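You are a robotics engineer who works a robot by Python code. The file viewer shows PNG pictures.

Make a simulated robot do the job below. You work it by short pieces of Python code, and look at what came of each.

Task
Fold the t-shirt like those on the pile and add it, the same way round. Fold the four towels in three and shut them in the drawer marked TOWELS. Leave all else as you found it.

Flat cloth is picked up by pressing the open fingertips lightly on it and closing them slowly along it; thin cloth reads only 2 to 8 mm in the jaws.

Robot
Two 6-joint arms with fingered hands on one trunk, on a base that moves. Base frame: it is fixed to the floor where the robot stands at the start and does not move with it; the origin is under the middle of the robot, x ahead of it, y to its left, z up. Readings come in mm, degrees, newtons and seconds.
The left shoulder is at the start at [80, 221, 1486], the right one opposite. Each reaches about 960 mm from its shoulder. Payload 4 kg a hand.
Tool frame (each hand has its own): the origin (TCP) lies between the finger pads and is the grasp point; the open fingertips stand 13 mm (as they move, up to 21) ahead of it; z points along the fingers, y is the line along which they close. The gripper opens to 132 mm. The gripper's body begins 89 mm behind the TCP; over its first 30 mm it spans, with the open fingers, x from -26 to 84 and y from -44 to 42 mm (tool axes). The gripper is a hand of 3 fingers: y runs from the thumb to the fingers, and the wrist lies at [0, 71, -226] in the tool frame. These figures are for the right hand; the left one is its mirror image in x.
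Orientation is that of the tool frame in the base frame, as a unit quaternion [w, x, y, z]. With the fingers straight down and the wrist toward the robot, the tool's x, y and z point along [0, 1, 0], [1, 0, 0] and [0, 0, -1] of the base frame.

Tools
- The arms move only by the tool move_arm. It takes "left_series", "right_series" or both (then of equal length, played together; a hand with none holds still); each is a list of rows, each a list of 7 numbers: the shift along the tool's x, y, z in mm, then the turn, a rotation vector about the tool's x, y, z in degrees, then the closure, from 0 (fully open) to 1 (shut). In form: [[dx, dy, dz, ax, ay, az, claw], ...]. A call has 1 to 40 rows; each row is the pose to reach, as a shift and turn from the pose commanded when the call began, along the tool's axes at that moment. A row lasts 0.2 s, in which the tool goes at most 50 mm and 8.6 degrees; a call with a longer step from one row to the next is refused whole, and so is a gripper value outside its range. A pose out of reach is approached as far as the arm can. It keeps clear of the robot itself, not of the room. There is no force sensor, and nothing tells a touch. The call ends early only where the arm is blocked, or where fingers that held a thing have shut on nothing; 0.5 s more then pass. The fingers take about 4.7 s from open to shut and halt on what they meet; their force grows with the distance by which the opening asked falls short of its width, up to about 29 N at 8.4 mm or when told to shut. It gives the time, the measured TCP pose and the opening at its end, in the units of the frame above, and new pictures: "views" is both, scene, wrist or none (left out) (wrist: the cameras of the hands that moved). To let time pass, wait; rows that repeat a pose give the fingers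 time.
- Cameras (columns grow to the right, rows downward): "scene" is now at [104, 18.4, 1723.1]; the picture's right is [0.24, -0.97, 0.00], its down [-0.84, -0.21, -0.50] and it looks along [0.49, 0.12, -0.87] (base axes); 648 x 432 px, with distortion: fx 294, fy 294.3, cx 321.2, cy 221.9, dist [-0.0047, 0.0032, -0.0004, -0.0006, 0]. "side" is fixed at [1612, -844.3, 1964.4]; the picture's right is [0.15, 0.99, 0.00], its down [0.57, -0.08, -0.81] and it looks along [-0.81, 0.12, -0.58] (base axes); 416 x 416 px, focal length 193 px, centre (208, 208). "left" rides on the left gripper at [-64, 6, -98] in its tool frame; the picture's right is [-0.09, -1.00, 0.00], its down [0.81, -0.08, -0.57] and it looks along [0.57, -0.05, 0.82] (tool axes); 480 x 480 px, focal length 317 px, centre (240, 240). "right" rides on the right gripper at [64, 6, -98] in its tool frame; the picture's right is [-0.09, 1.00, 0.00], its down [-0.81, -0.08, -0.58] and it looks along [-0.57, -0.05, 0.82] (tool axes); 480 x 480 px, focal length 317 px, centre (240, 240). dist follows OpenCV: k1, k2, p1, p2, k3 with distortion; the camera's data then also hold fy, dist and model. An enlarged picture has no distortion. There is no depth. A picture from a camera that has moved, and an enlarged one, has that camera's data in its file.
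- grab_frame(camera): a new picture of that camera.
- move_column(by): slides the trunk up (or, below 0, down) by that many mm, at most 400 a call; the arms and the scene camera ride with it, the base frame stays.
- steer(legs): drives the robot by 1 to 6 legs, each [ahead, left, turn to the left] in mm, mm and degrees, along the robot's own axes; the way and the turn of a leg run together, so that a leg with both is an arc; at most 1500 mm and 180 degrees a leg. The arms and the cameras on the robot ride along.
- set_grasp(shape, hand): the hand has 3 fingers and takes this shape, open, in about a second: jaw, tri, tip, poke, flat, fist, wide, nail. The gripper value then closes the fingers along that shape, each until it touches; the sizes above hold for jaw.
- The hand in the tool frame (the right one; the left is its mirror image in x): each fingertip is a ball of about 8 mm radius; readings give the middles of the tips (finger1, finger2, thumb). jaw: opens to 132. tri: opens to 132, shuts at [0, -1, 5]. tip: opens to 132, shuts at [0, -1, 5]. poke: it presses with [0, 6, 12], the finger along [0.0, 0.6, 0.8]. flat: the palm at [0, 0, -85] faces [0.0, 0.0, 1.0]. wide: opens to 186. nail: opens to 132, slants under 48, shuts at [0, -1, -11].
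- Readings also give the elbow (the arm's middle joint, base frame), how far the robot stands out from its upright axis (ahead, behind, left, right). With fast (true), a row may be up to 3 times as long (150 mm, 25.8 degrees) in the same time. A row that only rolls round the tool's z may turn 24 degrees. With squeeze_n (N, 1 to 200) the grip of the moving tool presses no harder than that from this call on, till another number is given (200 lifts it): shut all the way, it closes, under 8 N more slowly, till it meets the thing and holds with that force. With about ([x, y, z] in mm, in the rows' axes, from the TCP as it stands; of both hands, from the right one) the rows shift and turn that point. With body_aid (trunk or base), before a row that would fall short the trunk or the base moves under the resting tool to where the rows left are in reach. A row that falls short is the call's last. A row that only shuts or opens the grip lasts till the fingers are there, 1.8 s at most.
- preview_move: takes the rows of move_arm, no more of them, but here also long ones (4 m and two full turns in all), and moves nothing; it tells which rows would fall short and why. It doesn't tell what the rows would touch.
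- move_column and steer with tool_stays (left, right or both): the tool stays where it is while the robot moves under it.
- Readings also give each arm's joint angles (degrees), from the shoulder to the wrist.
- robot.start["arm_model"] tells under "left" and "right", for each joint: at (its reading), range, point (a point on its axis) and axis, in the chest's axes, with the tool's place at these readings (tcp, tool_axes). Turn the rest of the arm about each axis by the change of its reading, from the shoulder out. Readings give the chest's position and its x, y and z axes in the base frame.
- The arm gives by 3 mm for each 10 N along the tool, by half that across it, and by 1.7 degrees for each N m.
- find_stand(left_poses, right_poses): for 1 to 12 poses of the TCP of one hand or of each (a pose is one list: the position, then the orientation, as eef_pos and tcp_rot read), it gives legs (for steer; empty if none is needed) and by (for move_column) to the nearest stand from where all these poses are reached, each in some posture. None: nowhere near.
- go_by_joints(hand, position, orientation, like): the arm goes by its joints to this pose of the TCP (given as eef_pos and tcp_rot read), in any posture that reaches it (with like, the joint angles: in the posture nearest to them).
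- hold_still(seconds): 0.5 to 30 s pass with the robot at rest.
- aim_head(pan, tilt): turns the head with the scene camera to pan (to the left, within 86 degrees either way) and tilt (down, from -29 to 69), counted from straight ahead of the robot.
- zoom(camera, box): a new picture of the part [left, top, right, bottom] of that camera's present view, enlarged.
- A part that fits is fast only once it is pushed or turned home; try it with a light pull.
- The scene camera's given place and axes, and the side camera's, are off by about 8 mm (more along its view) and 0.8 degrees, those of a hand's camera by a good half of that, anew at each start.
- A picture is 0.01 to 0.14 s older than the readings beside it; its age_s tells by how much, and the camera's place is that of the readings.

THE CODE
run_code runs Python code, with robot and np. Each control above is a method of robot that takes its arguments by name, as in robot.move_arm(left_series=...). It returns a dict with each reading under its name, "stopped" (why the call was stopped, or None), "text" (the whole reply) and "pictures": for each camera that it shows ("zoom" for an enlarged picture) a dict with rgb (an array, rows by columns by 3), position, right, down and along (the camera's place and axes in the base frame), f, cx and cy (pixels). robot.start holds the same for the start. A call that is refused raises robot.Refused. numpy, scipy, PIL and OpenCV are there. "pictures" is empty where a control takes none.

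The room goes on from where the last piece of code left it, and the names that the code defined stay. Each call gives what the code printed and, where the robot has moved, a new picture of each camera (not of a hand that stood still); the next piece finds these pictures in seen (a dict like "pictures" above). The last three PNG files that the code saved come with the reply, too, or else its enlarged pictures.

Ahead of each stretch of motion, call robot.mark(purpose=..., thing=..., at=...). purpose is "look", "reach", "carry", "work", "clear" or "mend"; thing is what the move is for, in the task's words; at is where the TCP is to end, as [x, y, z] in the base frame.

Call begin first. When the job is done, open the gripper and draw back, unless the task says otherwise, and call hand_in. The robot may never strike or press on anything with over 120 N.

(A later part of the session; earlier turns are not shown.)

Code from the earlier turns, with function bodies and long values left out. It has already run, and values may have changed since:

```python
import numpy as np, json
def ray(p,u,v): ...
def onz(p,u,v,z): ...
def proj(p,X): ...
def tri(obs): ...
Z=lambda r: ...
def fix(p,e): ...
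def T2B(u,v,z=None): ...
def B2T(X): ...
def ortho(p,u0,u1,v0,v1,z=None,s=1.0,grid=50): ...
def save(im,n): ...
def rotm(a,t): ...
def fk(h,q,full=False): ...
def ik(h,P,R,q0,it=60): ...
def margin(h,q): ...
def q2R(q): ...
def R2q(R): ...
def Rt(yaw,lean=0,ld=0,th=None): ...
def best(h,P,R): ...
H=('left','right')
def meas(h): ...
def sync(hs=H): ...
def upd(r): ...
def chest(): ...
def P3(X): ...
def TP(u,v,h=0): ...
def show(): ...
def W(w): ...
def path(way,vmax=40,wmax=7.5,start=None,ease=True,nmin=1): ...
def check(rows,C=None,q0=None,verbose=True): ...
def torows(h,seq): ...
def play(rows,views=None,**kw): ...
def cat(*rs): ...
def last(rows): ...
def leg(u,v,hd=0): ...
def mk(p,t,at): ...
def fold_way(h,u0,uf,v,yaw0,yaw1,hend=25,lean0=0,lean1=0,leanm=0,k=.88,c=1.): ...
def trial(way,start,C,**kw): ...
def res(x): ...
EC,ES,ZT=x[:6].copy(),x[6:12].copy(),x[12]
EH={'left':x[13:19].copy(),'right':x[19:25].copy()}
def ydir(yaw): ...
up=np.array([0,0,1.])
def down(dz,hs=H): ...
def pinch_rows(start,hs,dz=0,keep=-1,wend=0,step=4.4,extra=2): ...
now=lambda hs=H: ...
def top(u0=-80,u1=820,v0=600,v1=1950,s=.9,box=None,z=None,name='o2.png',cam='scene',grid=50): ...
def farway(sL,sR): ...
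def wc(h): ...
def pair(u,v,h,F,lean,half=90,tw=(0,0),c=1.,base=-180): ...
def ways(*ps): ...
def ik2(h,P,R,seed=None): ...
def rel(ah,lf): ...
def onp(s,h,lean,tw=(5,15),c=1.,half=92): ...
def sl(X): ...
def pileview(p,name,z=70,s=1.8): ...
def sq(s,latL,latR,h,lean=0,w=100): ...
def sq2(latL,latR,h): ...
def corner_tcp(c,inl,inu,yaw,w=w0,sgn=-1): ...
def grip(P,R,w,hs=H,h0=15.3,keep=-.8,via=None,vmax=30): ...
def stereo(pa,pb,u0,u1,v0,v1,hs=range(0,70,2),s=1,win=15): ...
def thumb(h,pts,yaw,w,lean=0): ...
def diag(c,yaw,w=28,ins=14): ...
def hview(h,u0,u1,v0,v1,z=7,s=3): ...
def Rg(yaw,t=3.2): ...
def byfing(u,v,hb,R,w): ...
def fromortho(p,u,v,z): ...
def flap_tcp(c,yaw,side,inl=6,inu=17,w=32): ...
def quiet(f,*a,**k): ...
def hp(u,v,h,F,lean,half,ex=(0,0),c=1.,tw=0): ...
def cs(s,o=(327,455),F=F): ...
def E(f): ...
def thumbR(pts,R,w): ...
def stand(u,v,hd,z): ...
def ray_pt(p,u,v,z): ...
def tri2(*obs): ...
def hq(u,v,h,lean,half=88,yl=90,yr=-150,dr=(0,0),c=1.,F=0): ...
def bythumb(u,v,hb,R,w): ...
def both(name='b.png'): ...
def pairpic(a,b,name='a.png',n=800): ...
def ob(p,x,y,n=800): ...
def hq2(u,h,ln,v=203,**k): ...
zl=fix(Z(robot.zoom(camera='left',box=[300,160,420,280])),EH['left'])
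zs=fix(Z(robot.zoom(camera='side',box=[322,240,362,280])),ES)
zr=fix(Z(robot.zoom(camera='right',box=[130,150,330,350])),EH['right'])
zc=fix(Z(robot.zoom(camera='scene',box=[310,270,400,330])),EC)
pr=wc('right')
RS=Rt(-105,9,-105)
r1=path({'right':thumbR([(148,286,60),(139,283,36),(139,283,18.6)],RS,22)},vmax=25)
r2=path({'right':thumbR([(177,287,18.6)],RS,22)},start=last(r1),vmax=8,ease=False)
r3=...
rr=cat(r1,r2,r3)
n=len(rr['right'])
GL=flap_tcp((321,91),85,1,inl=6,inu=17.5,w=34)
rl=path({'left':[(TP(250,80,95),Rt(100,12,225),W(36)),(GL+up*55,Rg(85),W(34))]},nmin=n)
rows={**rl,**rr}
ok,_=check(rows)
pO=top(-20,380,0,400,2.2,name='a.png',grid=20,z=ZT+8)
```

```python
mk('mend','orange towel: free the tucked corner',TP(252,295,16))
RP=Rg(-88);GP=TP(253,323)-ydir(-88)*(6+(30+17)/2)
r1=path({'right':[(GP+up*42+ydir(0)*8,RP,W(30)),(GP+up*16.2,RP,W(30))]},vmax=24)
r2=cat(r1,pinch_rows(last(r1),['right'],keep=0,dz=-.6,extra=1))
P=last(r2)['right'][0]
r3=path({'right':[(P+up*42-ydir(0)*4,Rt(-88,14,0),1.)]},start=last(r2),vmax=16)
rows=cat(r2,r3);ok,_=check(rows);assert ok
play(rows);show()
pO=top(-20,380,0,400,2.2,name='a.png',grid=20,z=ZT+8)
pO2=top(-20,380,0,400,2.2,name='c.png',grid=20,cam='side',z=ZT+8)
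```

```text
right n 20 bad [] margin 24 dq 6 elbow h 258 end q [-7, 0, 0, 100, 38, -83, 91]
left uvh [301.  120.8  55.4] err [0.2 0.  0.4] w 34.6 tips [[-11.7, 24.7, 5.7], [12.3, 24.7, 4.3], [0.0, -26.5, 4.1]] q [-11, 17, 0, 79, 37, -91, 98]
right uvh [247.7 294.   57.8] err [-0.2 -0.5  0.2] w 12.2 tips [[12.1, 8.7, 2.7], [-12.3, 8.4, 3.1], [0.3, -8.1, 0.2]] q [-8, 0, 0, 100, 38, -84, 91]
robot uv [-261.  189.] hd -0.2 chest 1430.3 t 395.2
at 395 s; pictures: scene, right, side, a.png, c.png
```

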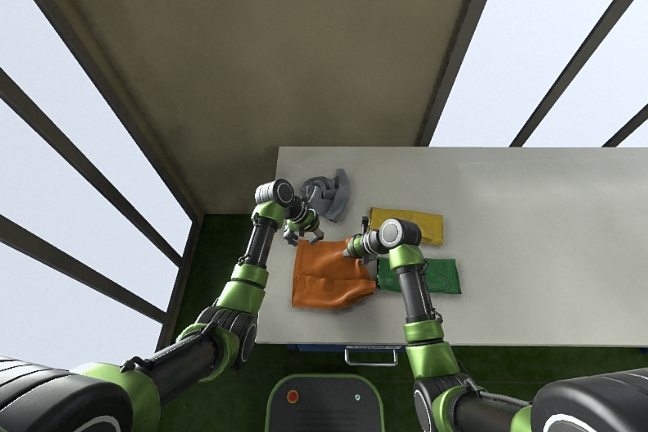

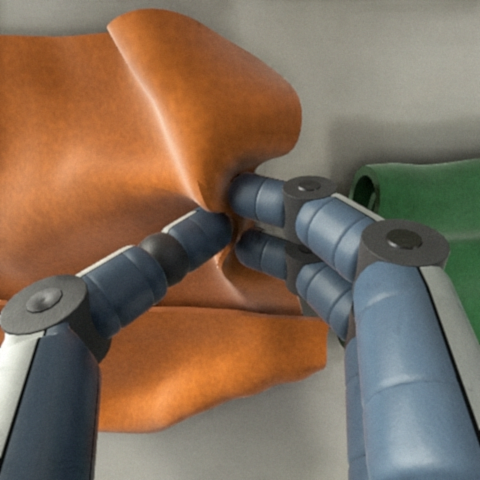

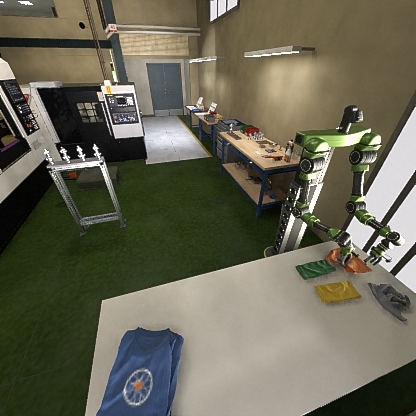

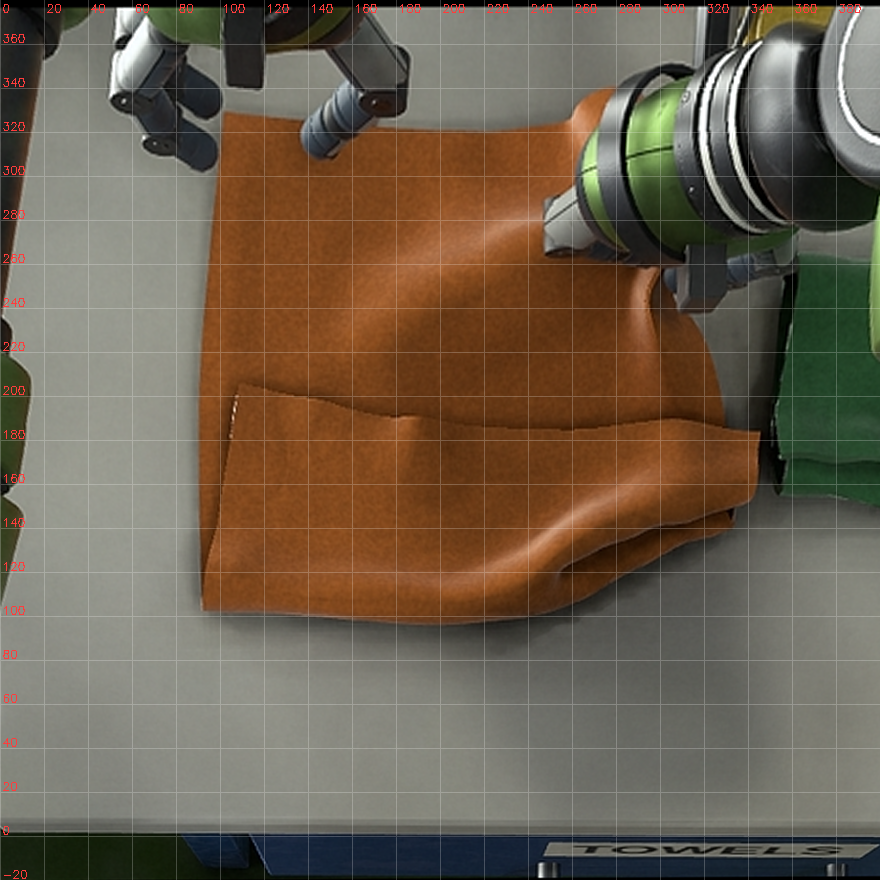

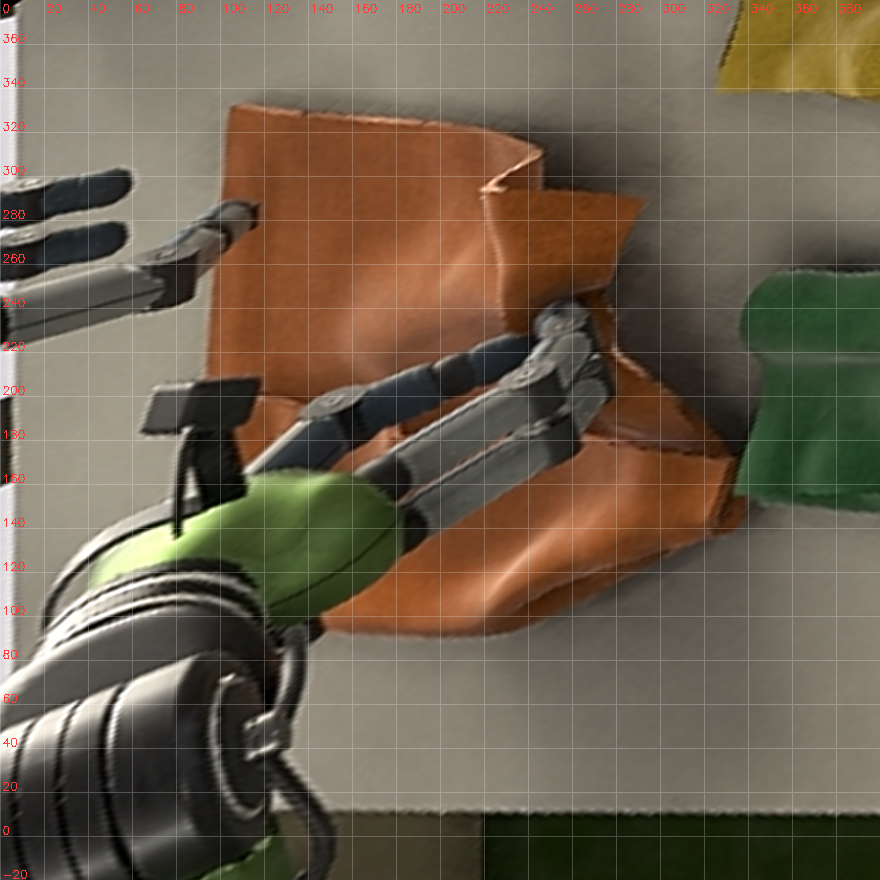

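```python
r1=path({'right':[(TP(246,290,42),Rt(-88,24,-75),1.),(TP(245,284,27),Rt(-88,16,-80),1.),(TP(246,283,19.3),RP,1.)]},vmax=12)
P=last(r1)['right'][0];y=ydir(-88)
r2={'right':[(P+y*(w-12)/2*.8,RP,W(w)) for w in (14,18,22,26,30,34,34)]}
P=last(r2)['right'][0]
r3=path({'right':[(P+up*25,RP,W(34)),(TP(310,335,85),Rt(-92,3,-92),W(34))]},start=last(r2),vmax=28)
rows=cat(r1,r2,r3);ok,_=check(rows);assert ok
play(rows);show()
pO=top(-20,380,0,400,2.2,name='a.png',grid=20,z=ZT+8)
pO2=top(-20,380,0,400,2.2,name='c.png',grid=20,cam='side',z=ZT+8)
```

```text
right n 23 bad [] margin 19 dq 7 elbow h 258 end q [-2, 17, 0, 84, 37, -96, 100]
left uvh [301.  120.9  55.4] err [ 0.2 -0.1  0.4] w 34.6 tips [[-11.7, 24.7, 5.7], [12.3, 24.7, 4.3], [0.0, -26.5, 4.1]] q [-11, 17, 0, 79, 37, -91, 98]
right uvh [309.3 334.6  85.1] err [-0.7  0.3  0.1] w 33.1 tips [[12.3, 25.0, 5.6], [-12.7, 25.4, 5.0], [0.5, -26.2, 3.5]] q [-2, 17, 0, 85, 37, -97, 100]
robot uv [-261.  189.] hd -0.2 chest 1430.3 t 400.4
at 400 s; pictures: scene, right, side, a.png, c.png
```

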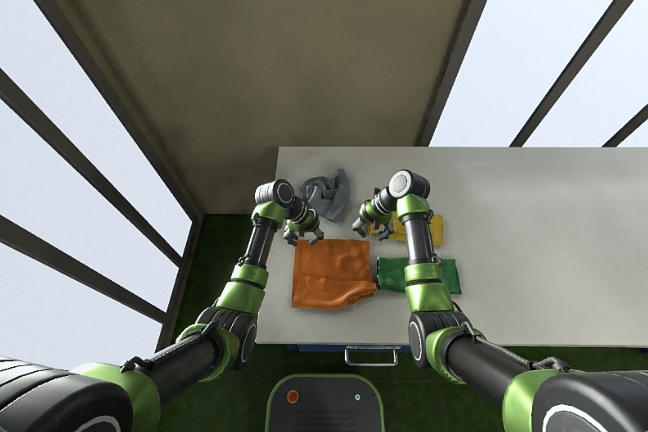

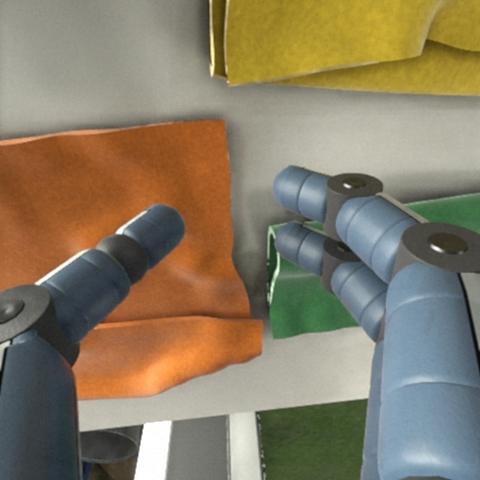

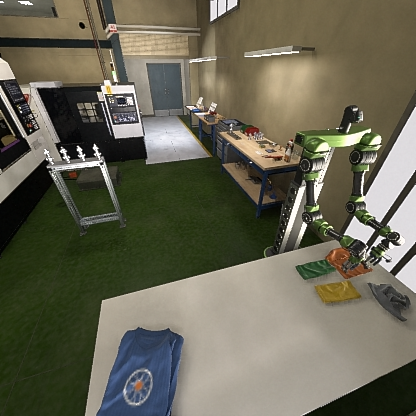

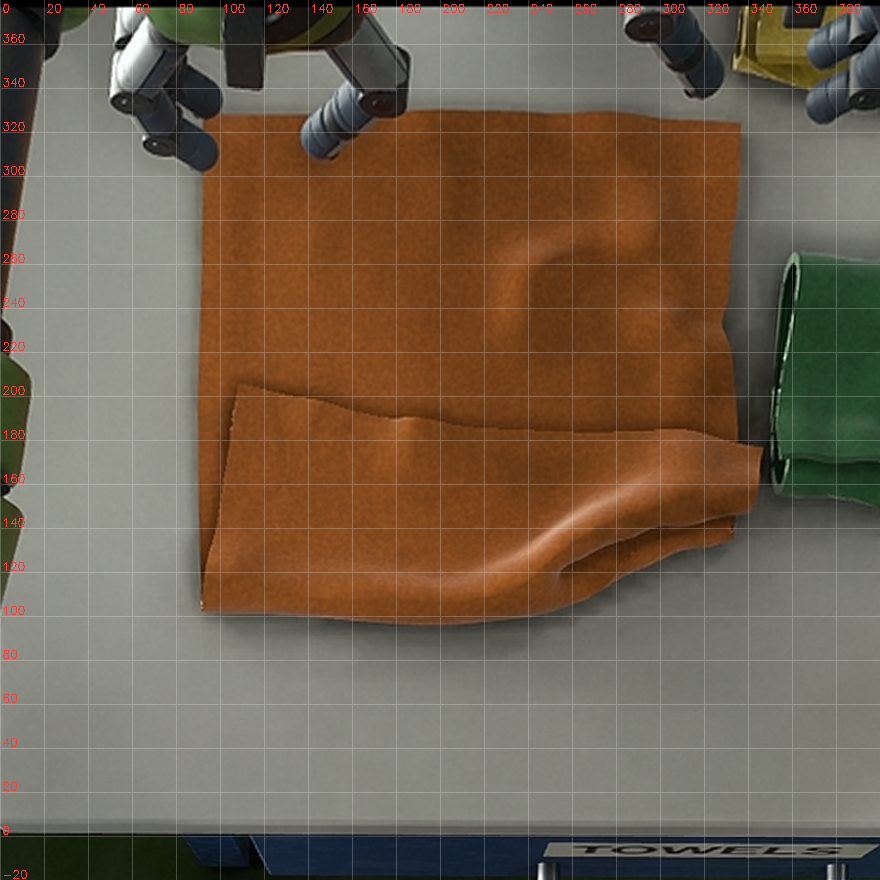

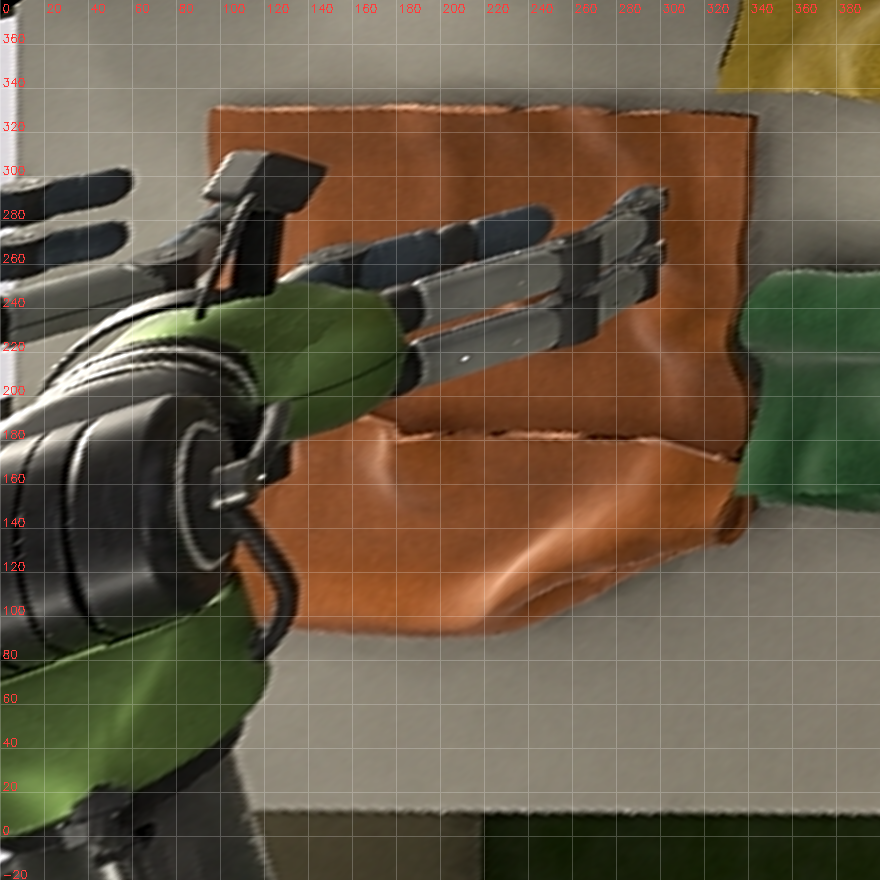

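```python
mk('mend','orange towel: pleat in the first flap',TP(173,251,22))
RP=Rg(-90);GP=TP(173,251)
r1=path({'right':[(TP(215,275,72),RP,W(31)),(GP+up*45,RP,W(30)),(GP+up*21.8,RP,W(30))]},vmax=28)
r2=cat(r1,pinch_rows(last(r1),['right'],keep=.2,dz=-.4,extra=1))
P=last(r2)['right'][0]
r3=path({'right':[(P+up*30+ydir(0)*4,Rt(-90,8,0),1.)]},start=last(r2),vmax=16)
rows=cat(r2,r3);ok,_=check(rows);assert ok
play(rows);show()
pO=top(-20,380,0,400,2.2,name='a.png',grid=20,z=ZT+8)
pO2=top(-20,380,0,400,2.2,name='c.png',grid=20,cam='side',z=ZT+8);both()
```

```text
right n 21 bad [] margin 19 dq 4 elbow h 256 end q [-15, -6, 0, 106, 37, -82, 103]
left uvh [300.9 120.8  55.4] err [0.1 0.  0.4] w 34.6 tips [[-11.7, 24.7, 5.7], [12.3, 24.7, 4.3], [0.0, -26.5, 4.1]] q [-11, 17, 0, 79, 37, -91, 98]
right uvh [176.4 253.7  51.2] err [-0.6 -0.2 -0.2] w 10.1 tips [[12.5, 8.3, 3.1], [-11.6, 9.3, 2.5], [0.3, -6.1, -0.1]] q [-15, -7, 0, 106, 37, -82, 103]
robot uv [-261.  189.] hd -0.2 chest 1430.3 t 405.7
at 406 s; pictures: scene, right, side, a.png, c.png, b.png
```

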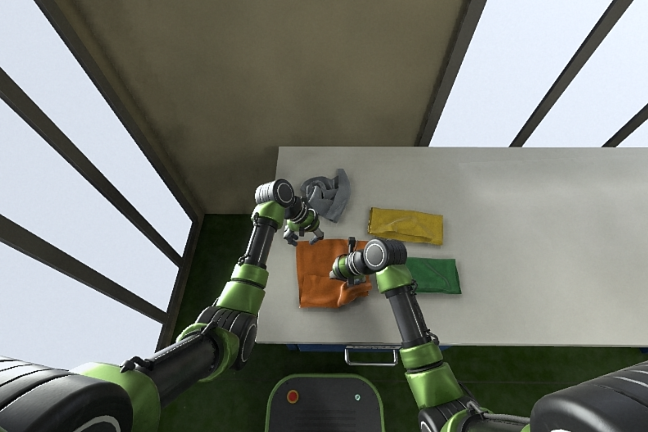

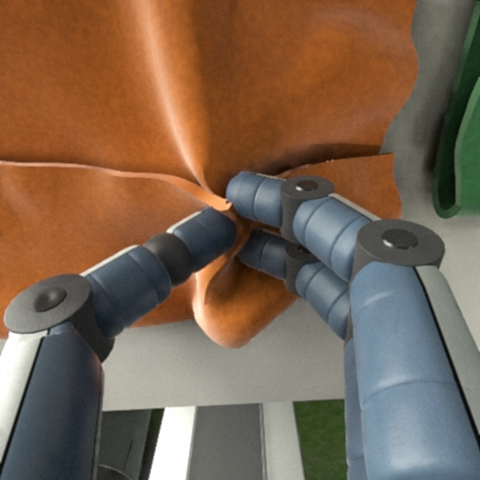

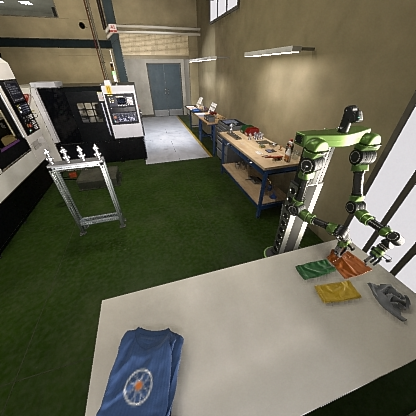

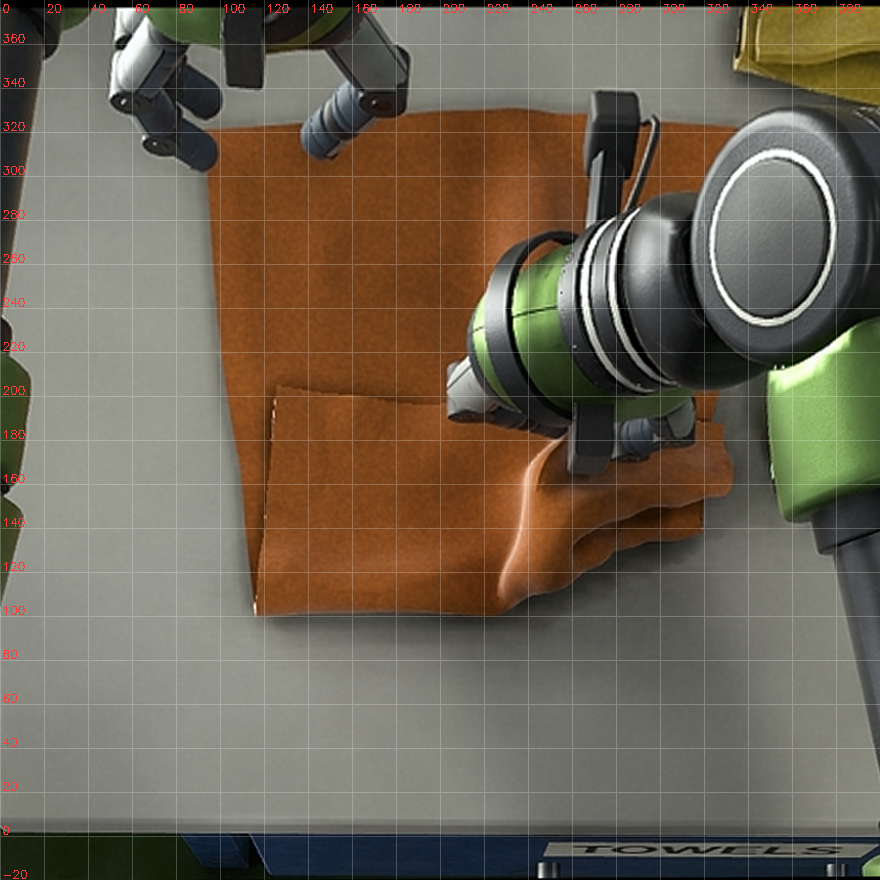

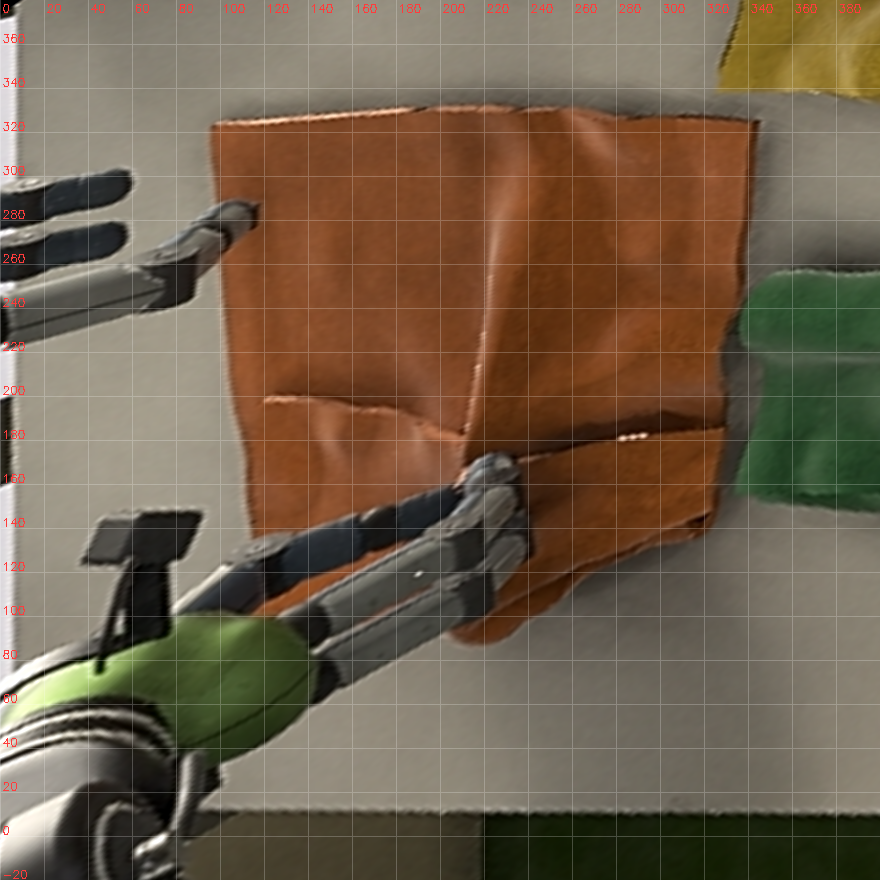

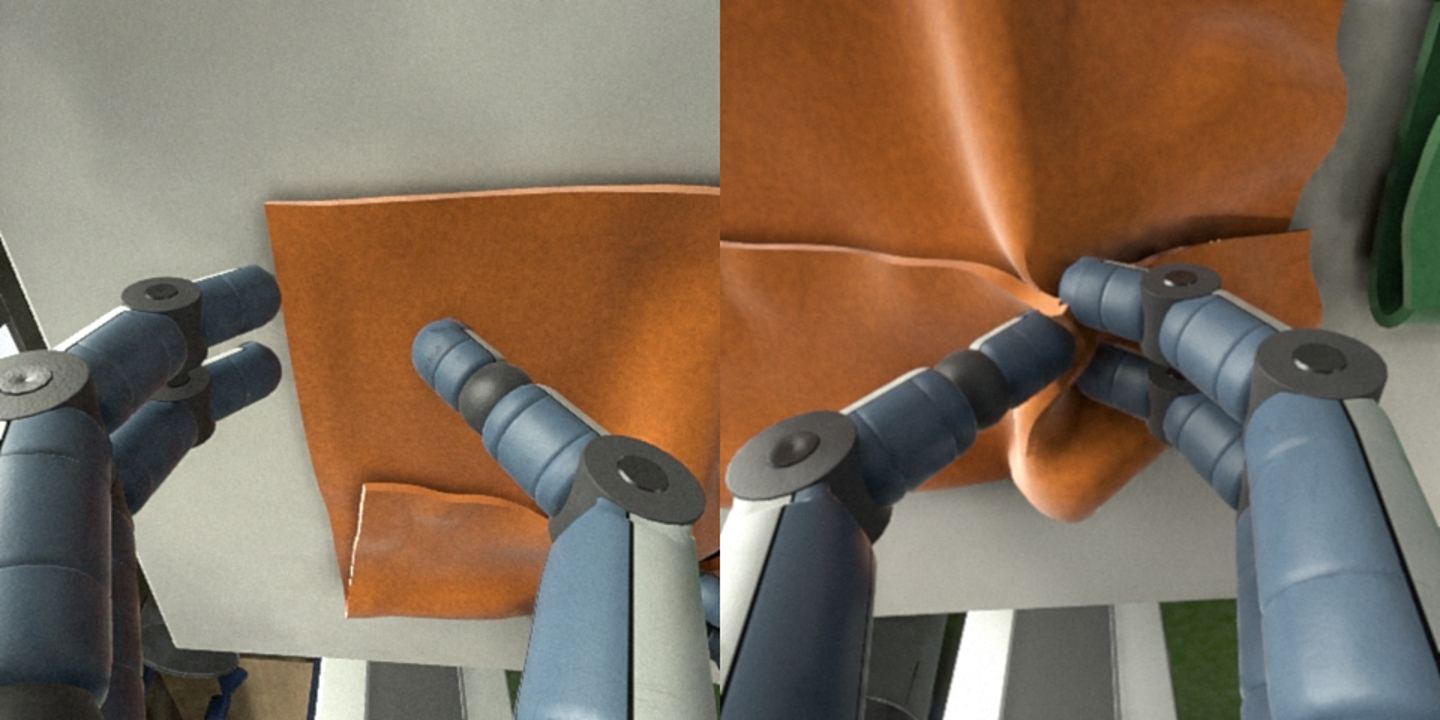

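```python
rows=path({'right':[(TP(160,250,88),Rt(-90,20,0),1.)]},vmax=14);ok,_=check(rows);assert ok
play(rows);show()
pO=top(-20,380,0,400,2.2,name='a.png',grid=20,z=ZT+8)
pO2=top(-20,380,0,400,2.2,name='c.png',grid=20,cam='side',z=ZT+8);both()
```

```text
right n 5 bad [] margin 29 dq 4 elbow h 256 end q [-19, -15, 0, 118, 33, -73, 101]
left uvh [301.  120.8  55.4] err [0.2 0.  0.4] w 34.6 tips [[-11.7, 24.7, 5.7], [12.3, 24.7, 4.3], [0.0, -26.5, 4.1]] q [-11, 17, 0, 79, 37, -91, 98]
right uvh [160.2 250.2  88. ] err [ 0.2 -0.2 -0. ] w 10.1 tips [[12.5, 8.3, 3.1], [-11.6, 9.3, 2.5], [0.3, -6.1, -0.1]] q [-19, -15, 0, 118, 33, -74, 101]
robot uv [-261.  189.] hd -0.2 chest 1430.3 t 407.2
at 407 s; pictures: scene, right, side, a.png, c.png, b.png
```

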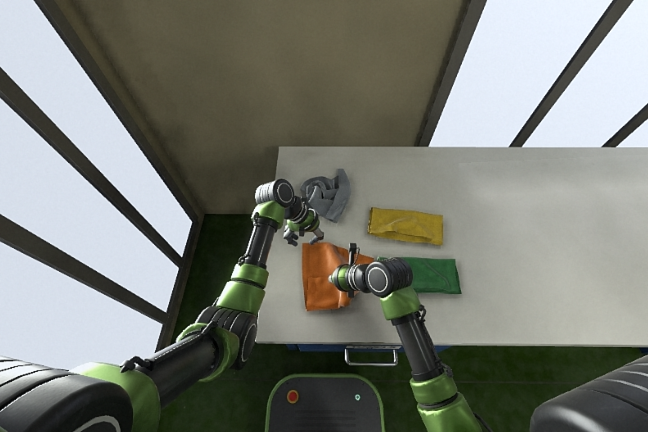

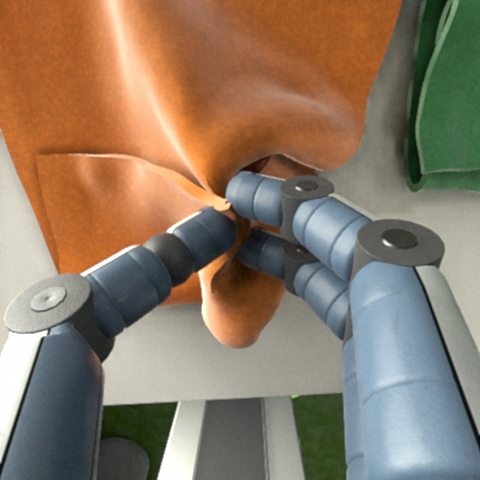

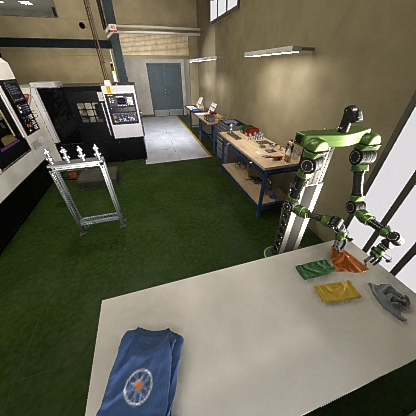

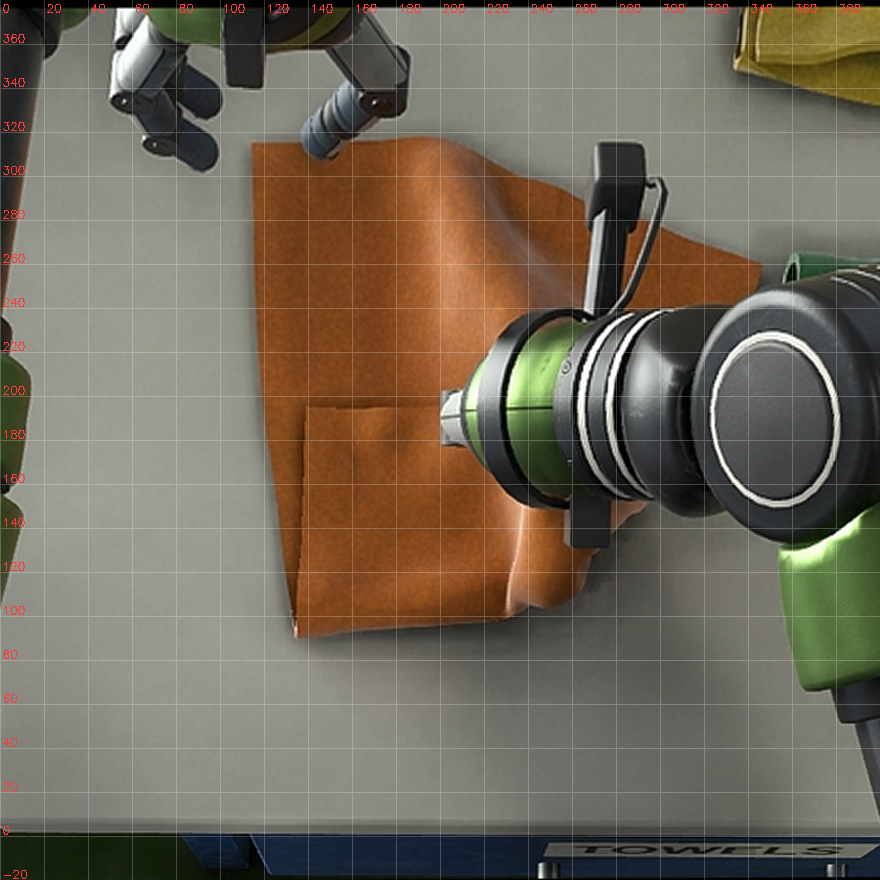

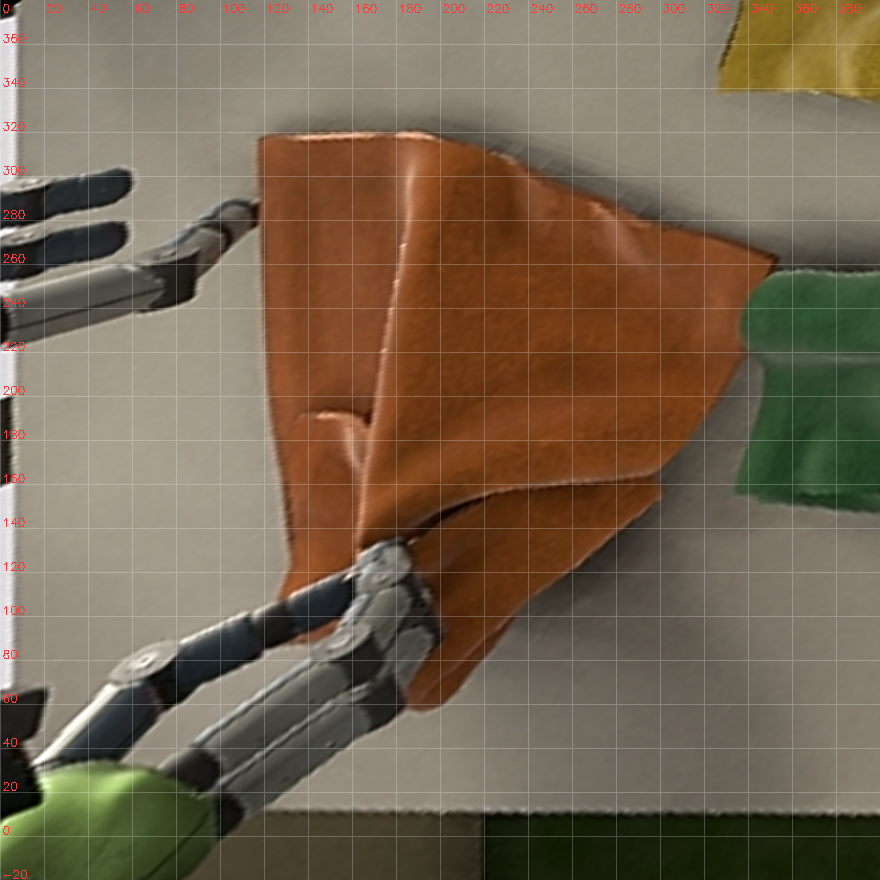

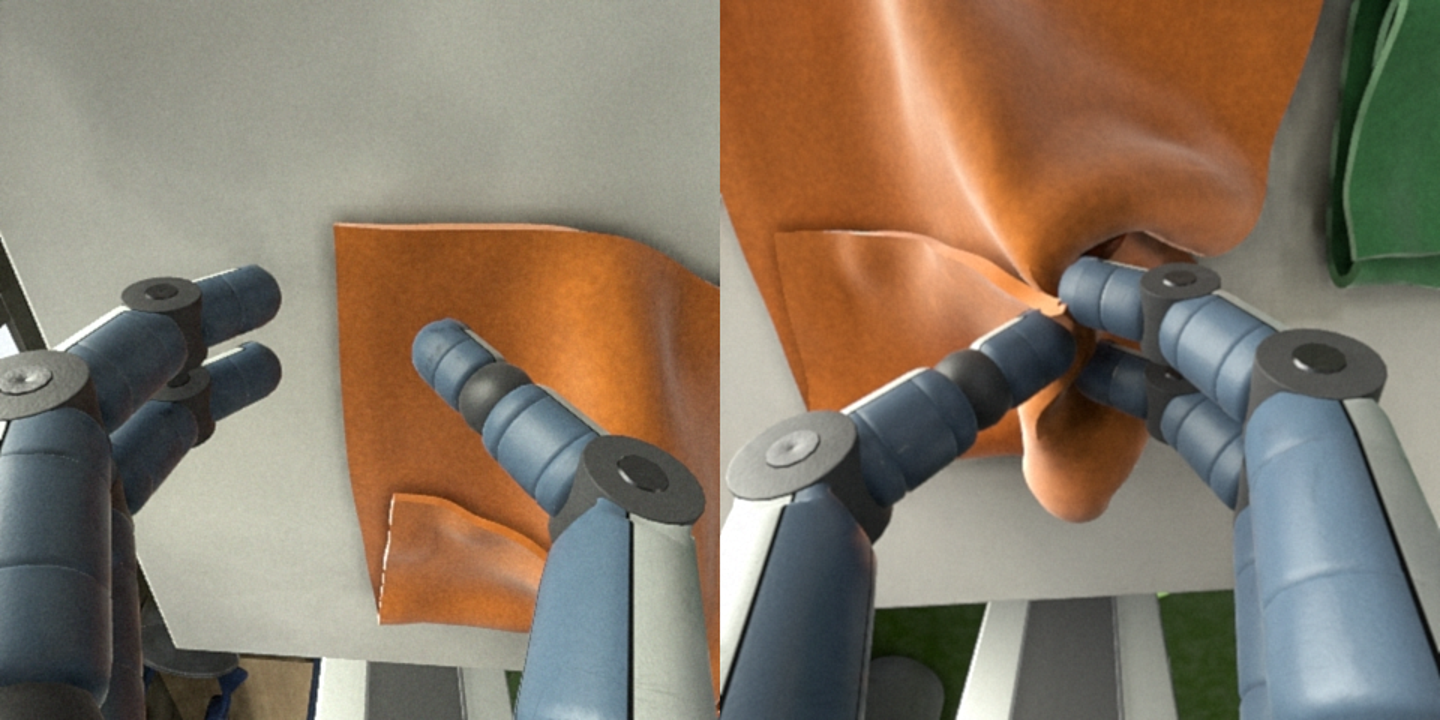

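```python
mk('mend','orange towel: set it down again',TP(178,236,28))
RP=Rg(-90)
r1=path({'right':[(TP(176,240,50),Rt(-90,6,0),1.),(TP(180,234,30),RP,1.)]},vmax=18)
r2=path({'right':[(TP(180,234,30),RP,W(34)),(TP(190,240,70),RP,W(36)),(TP(270,290,80),Rg(-95),W(34))]},start=last(r1),vmax=28)
rows=cat(r1,r2);ok,_=check(rows);assert ok
play(rows);show()
pO=top(-20,380,0,400,2.2,name='a.png',grid=20,z=ZT+6.5)
a=hview('left',250,390,40,180,z=6.5,s=5);b=hview('right',200,340,250,390,z=6.5,s=5)
save(np.hstack([a,b]),'b.png')
```

```text
right n 20 bad [] margin 23 dq 5 elbow h 256 end q [-8, 11, 0, 91, 36, -92, 108]
left uvh [301.  120.9  55.4] err [ 0.2 -0.1  0.4] w 34.6 tips [[-11.7, 24.7, 5.7], [12.3, 24.7, 4.3], [0.0, -26.5, 4.1]] q [-11, 17, 0, 79, 37, -91, 98]
right uvh [269.6 289.9  79.9] err [-0.4  0.  -0.1] w 33.1 tips [[11.8, 24.7, 6.8], [-12.1, 25.1, 6.3], [0.2, -27.3, 4.4]] q [-8, 11, 0, 92, 36, -93, 108]
robot uv [-261.  189.] hd -0.2 chest 1430.3 t 412.0
at 412 s; pictures: scene, right, side, a.png, b.png
```

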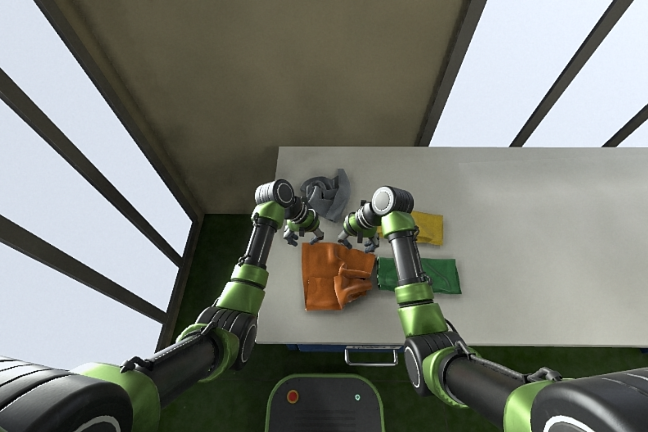

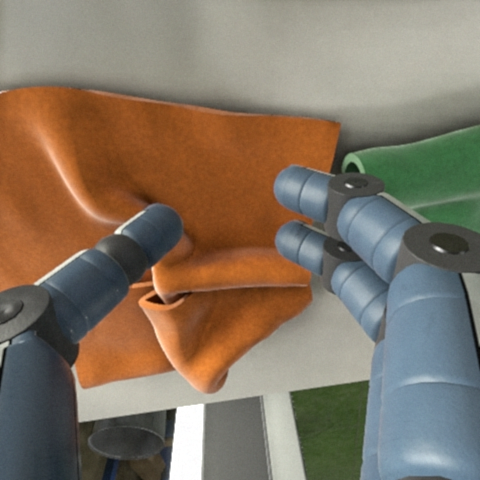

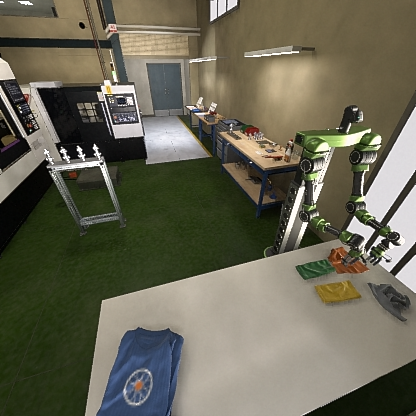

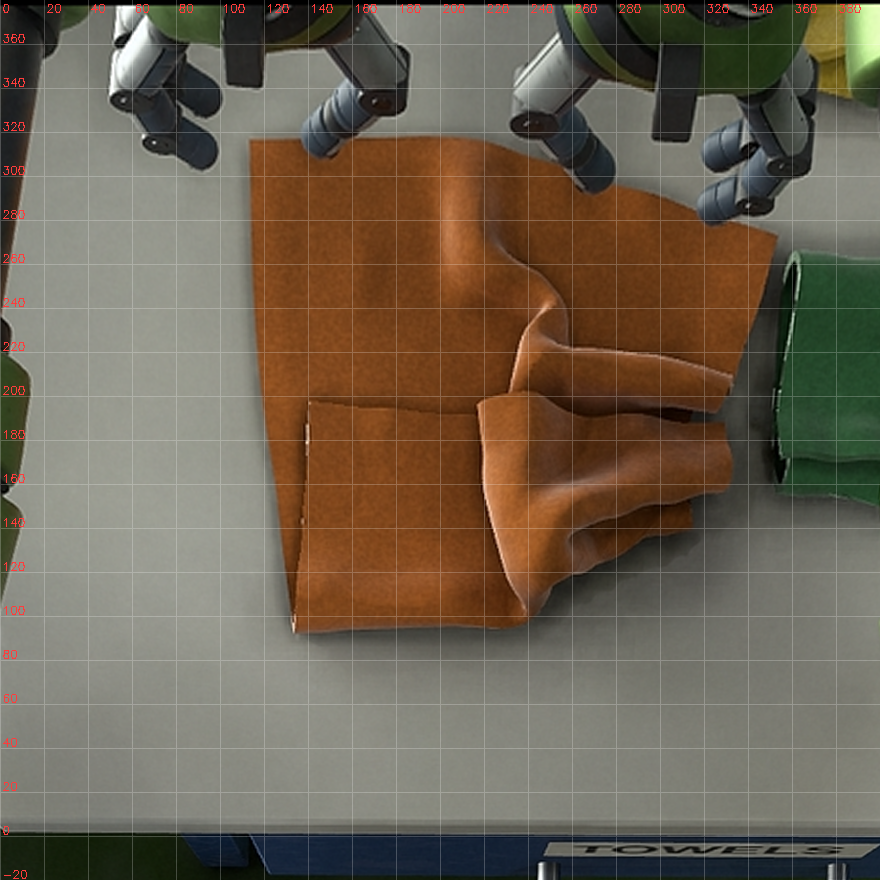

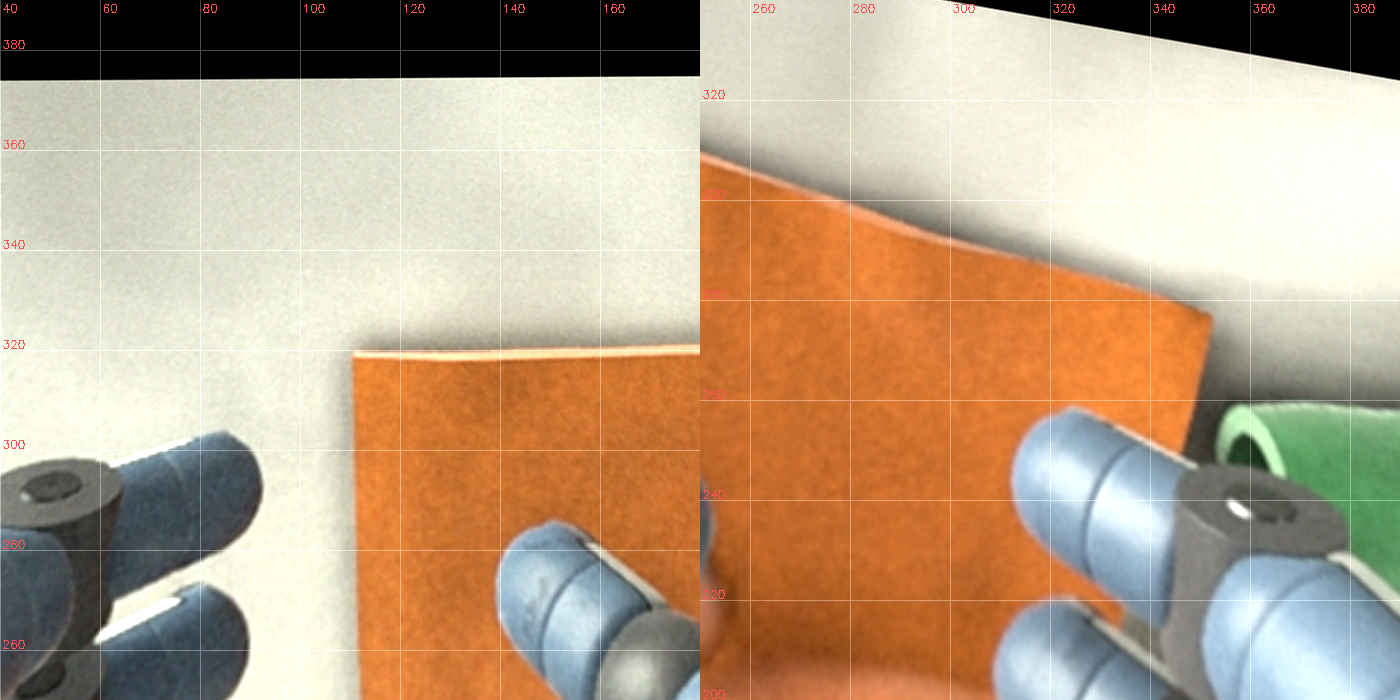

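```python
mk('mend','orange towel: far corners',TP(301,141,16))
yw={'left':91,'right':-106}
PG={'left':flap_tcp((318.5,111),91,1,inl=6,inu=17.5,w=32),'right':flap_tcp((276,352.3),-106,-1,inl=8,inu=17,w=31)}
RG={h:Rg(yw[h]) for h in H};ww={'left':32,'right':31}
r1=path({h:[(PG[h]+up*42,RG[h],W(ww[h])),(PG[h]+up*15.8,RG[h],W(ww[h]))] for h in H},vmax=22)
rows=cat(r1,pinch_rows(last(r1),H,keep=-.7,dz=-.8));ok,_=check(rows);assert ok
play(rows);show();both()
```

```text
left n 16 bad [] margin 25 dq 3 elbow h 288 end q [-14, 19, 0, 70, 36, -80, 102]
right n 16 bad [] margin 24 dq 4 elbow h 268 end q [-7, 9, 0, 83, 34, -79, 110]
arm-arm 148
left uvh [302.4 151.4  16.7] err [0.7 0.3 1.7] w 11.2 tips [[-11.9, 7.3, 2.7], [12.5, 8.4, 2.0], [-0.6, -6.5, -1.2]] q [-14, 18, 0, 71, 36, -80, 102]
right uvh [271.1 308.2  16.6] err [ 0.1 -0.4  1.6] w 12.6 tips [[12.1, 9.1, 2.5], [-11.5, 9.7, 4.0], [0.0, -6.8, 0.2]] q [-7, 9, 0, 84, 34, -79, 110]
robot uv [-261.  189.] hd -0.2 chest 1430.3 t 415.5
at 416 s; pictures: scene, right, left, side, b.png
```

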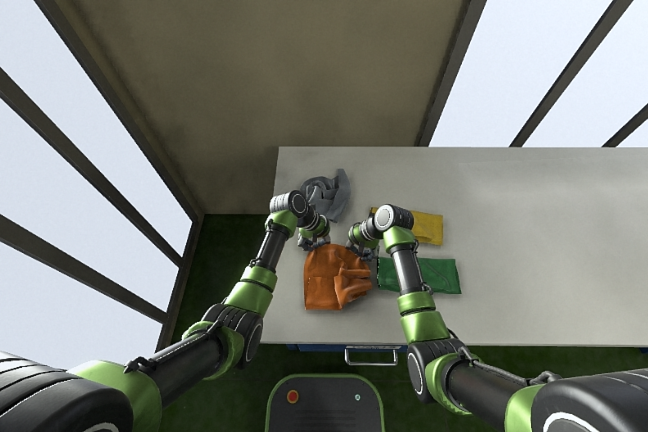

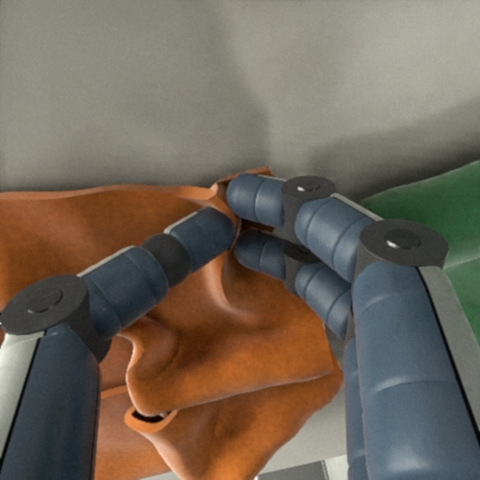

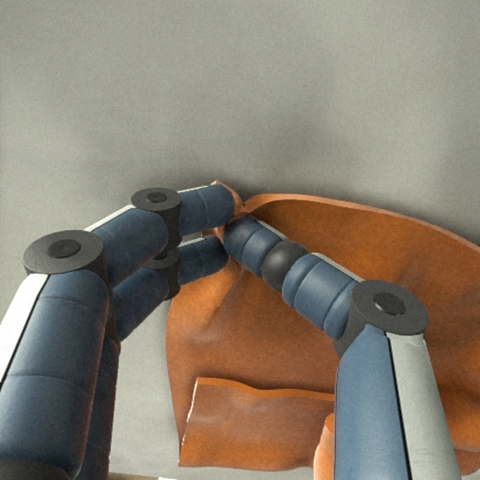

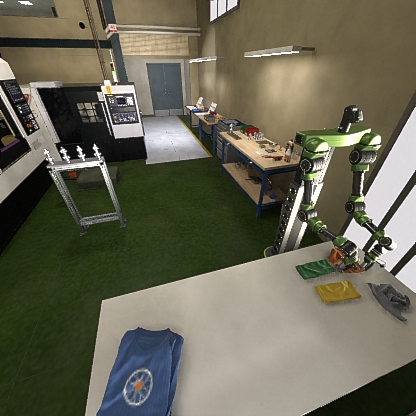

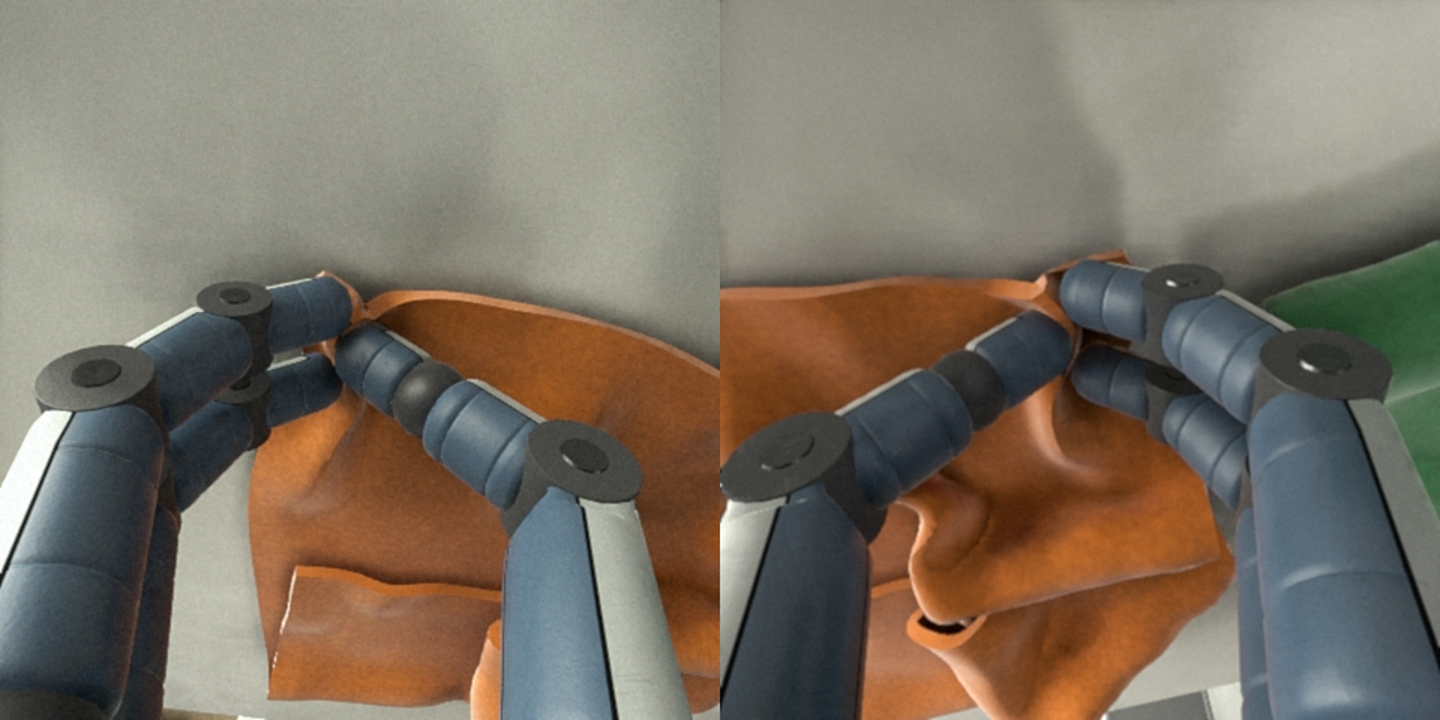

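```python
way=ways(hp(280,218,70,-8,8,82),hp(285,200,200,-2,28,84),hp(335,195,330,0,48,85),hp(365,195,400,0,58,85))
rows=path(way,vmax=30);ok,_=check(rows);assert ok
pv=robot.preview_move(**{h+'_series':torows(h,rows[h]) for h in H});print(pv['text'][:100])
mk('work','orange towel: lift it so that it hangs open',rows['left'][-1][0])
assert 'every row' in pv['text']
play(rows);show()
zc=fix(Z(robot.zoom(camera='scene',box=[260,120,390,250])),EC);zs=fix(Z(robot.zoom(camera='side',box=[340,210,416,286])),ES)
pairpic(zc,zs)
```

```text
left n 16 bad [] margin 18 dq 8 elbow h 261 end q [-11, 13, 0, 129, 31, -81, 91]
right n 16 bad [] margin 18 dq 6 elbow h 259 end q [-10, 13, 0, 129, 32, -81, 91]
arm-arm 150
every row is in reach
left fingertips at the last pose, as now bent (base frame): [[984.0, 416.0, 12
left uvh [364.3 109.3 400.8] err [-0.8  0.6  0.8] w 10.1 tips [[-12.3, 5.8, 2.9], [12.2, 7.7, 3.1], [-0.4, -4.8, -0.6]] q [-11, 12, 0, 130, 31, -81, 91]
right uvh [365.7 278.8 399.8] err [ 0.5  1.3 -0.2] w 11.5 tips [[12.3, 6.5, 2.5], [-12.2, 7.3, 2.9], [0.4, -5.3, 0.6]] q [-10, 12, 0, 129, 32, -82, 91]
robot uv [-261.  189.] hd -0.2 chest 1430.3 t 419.3
at 419 s; pictures: scene, right, left, side, a.png
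```

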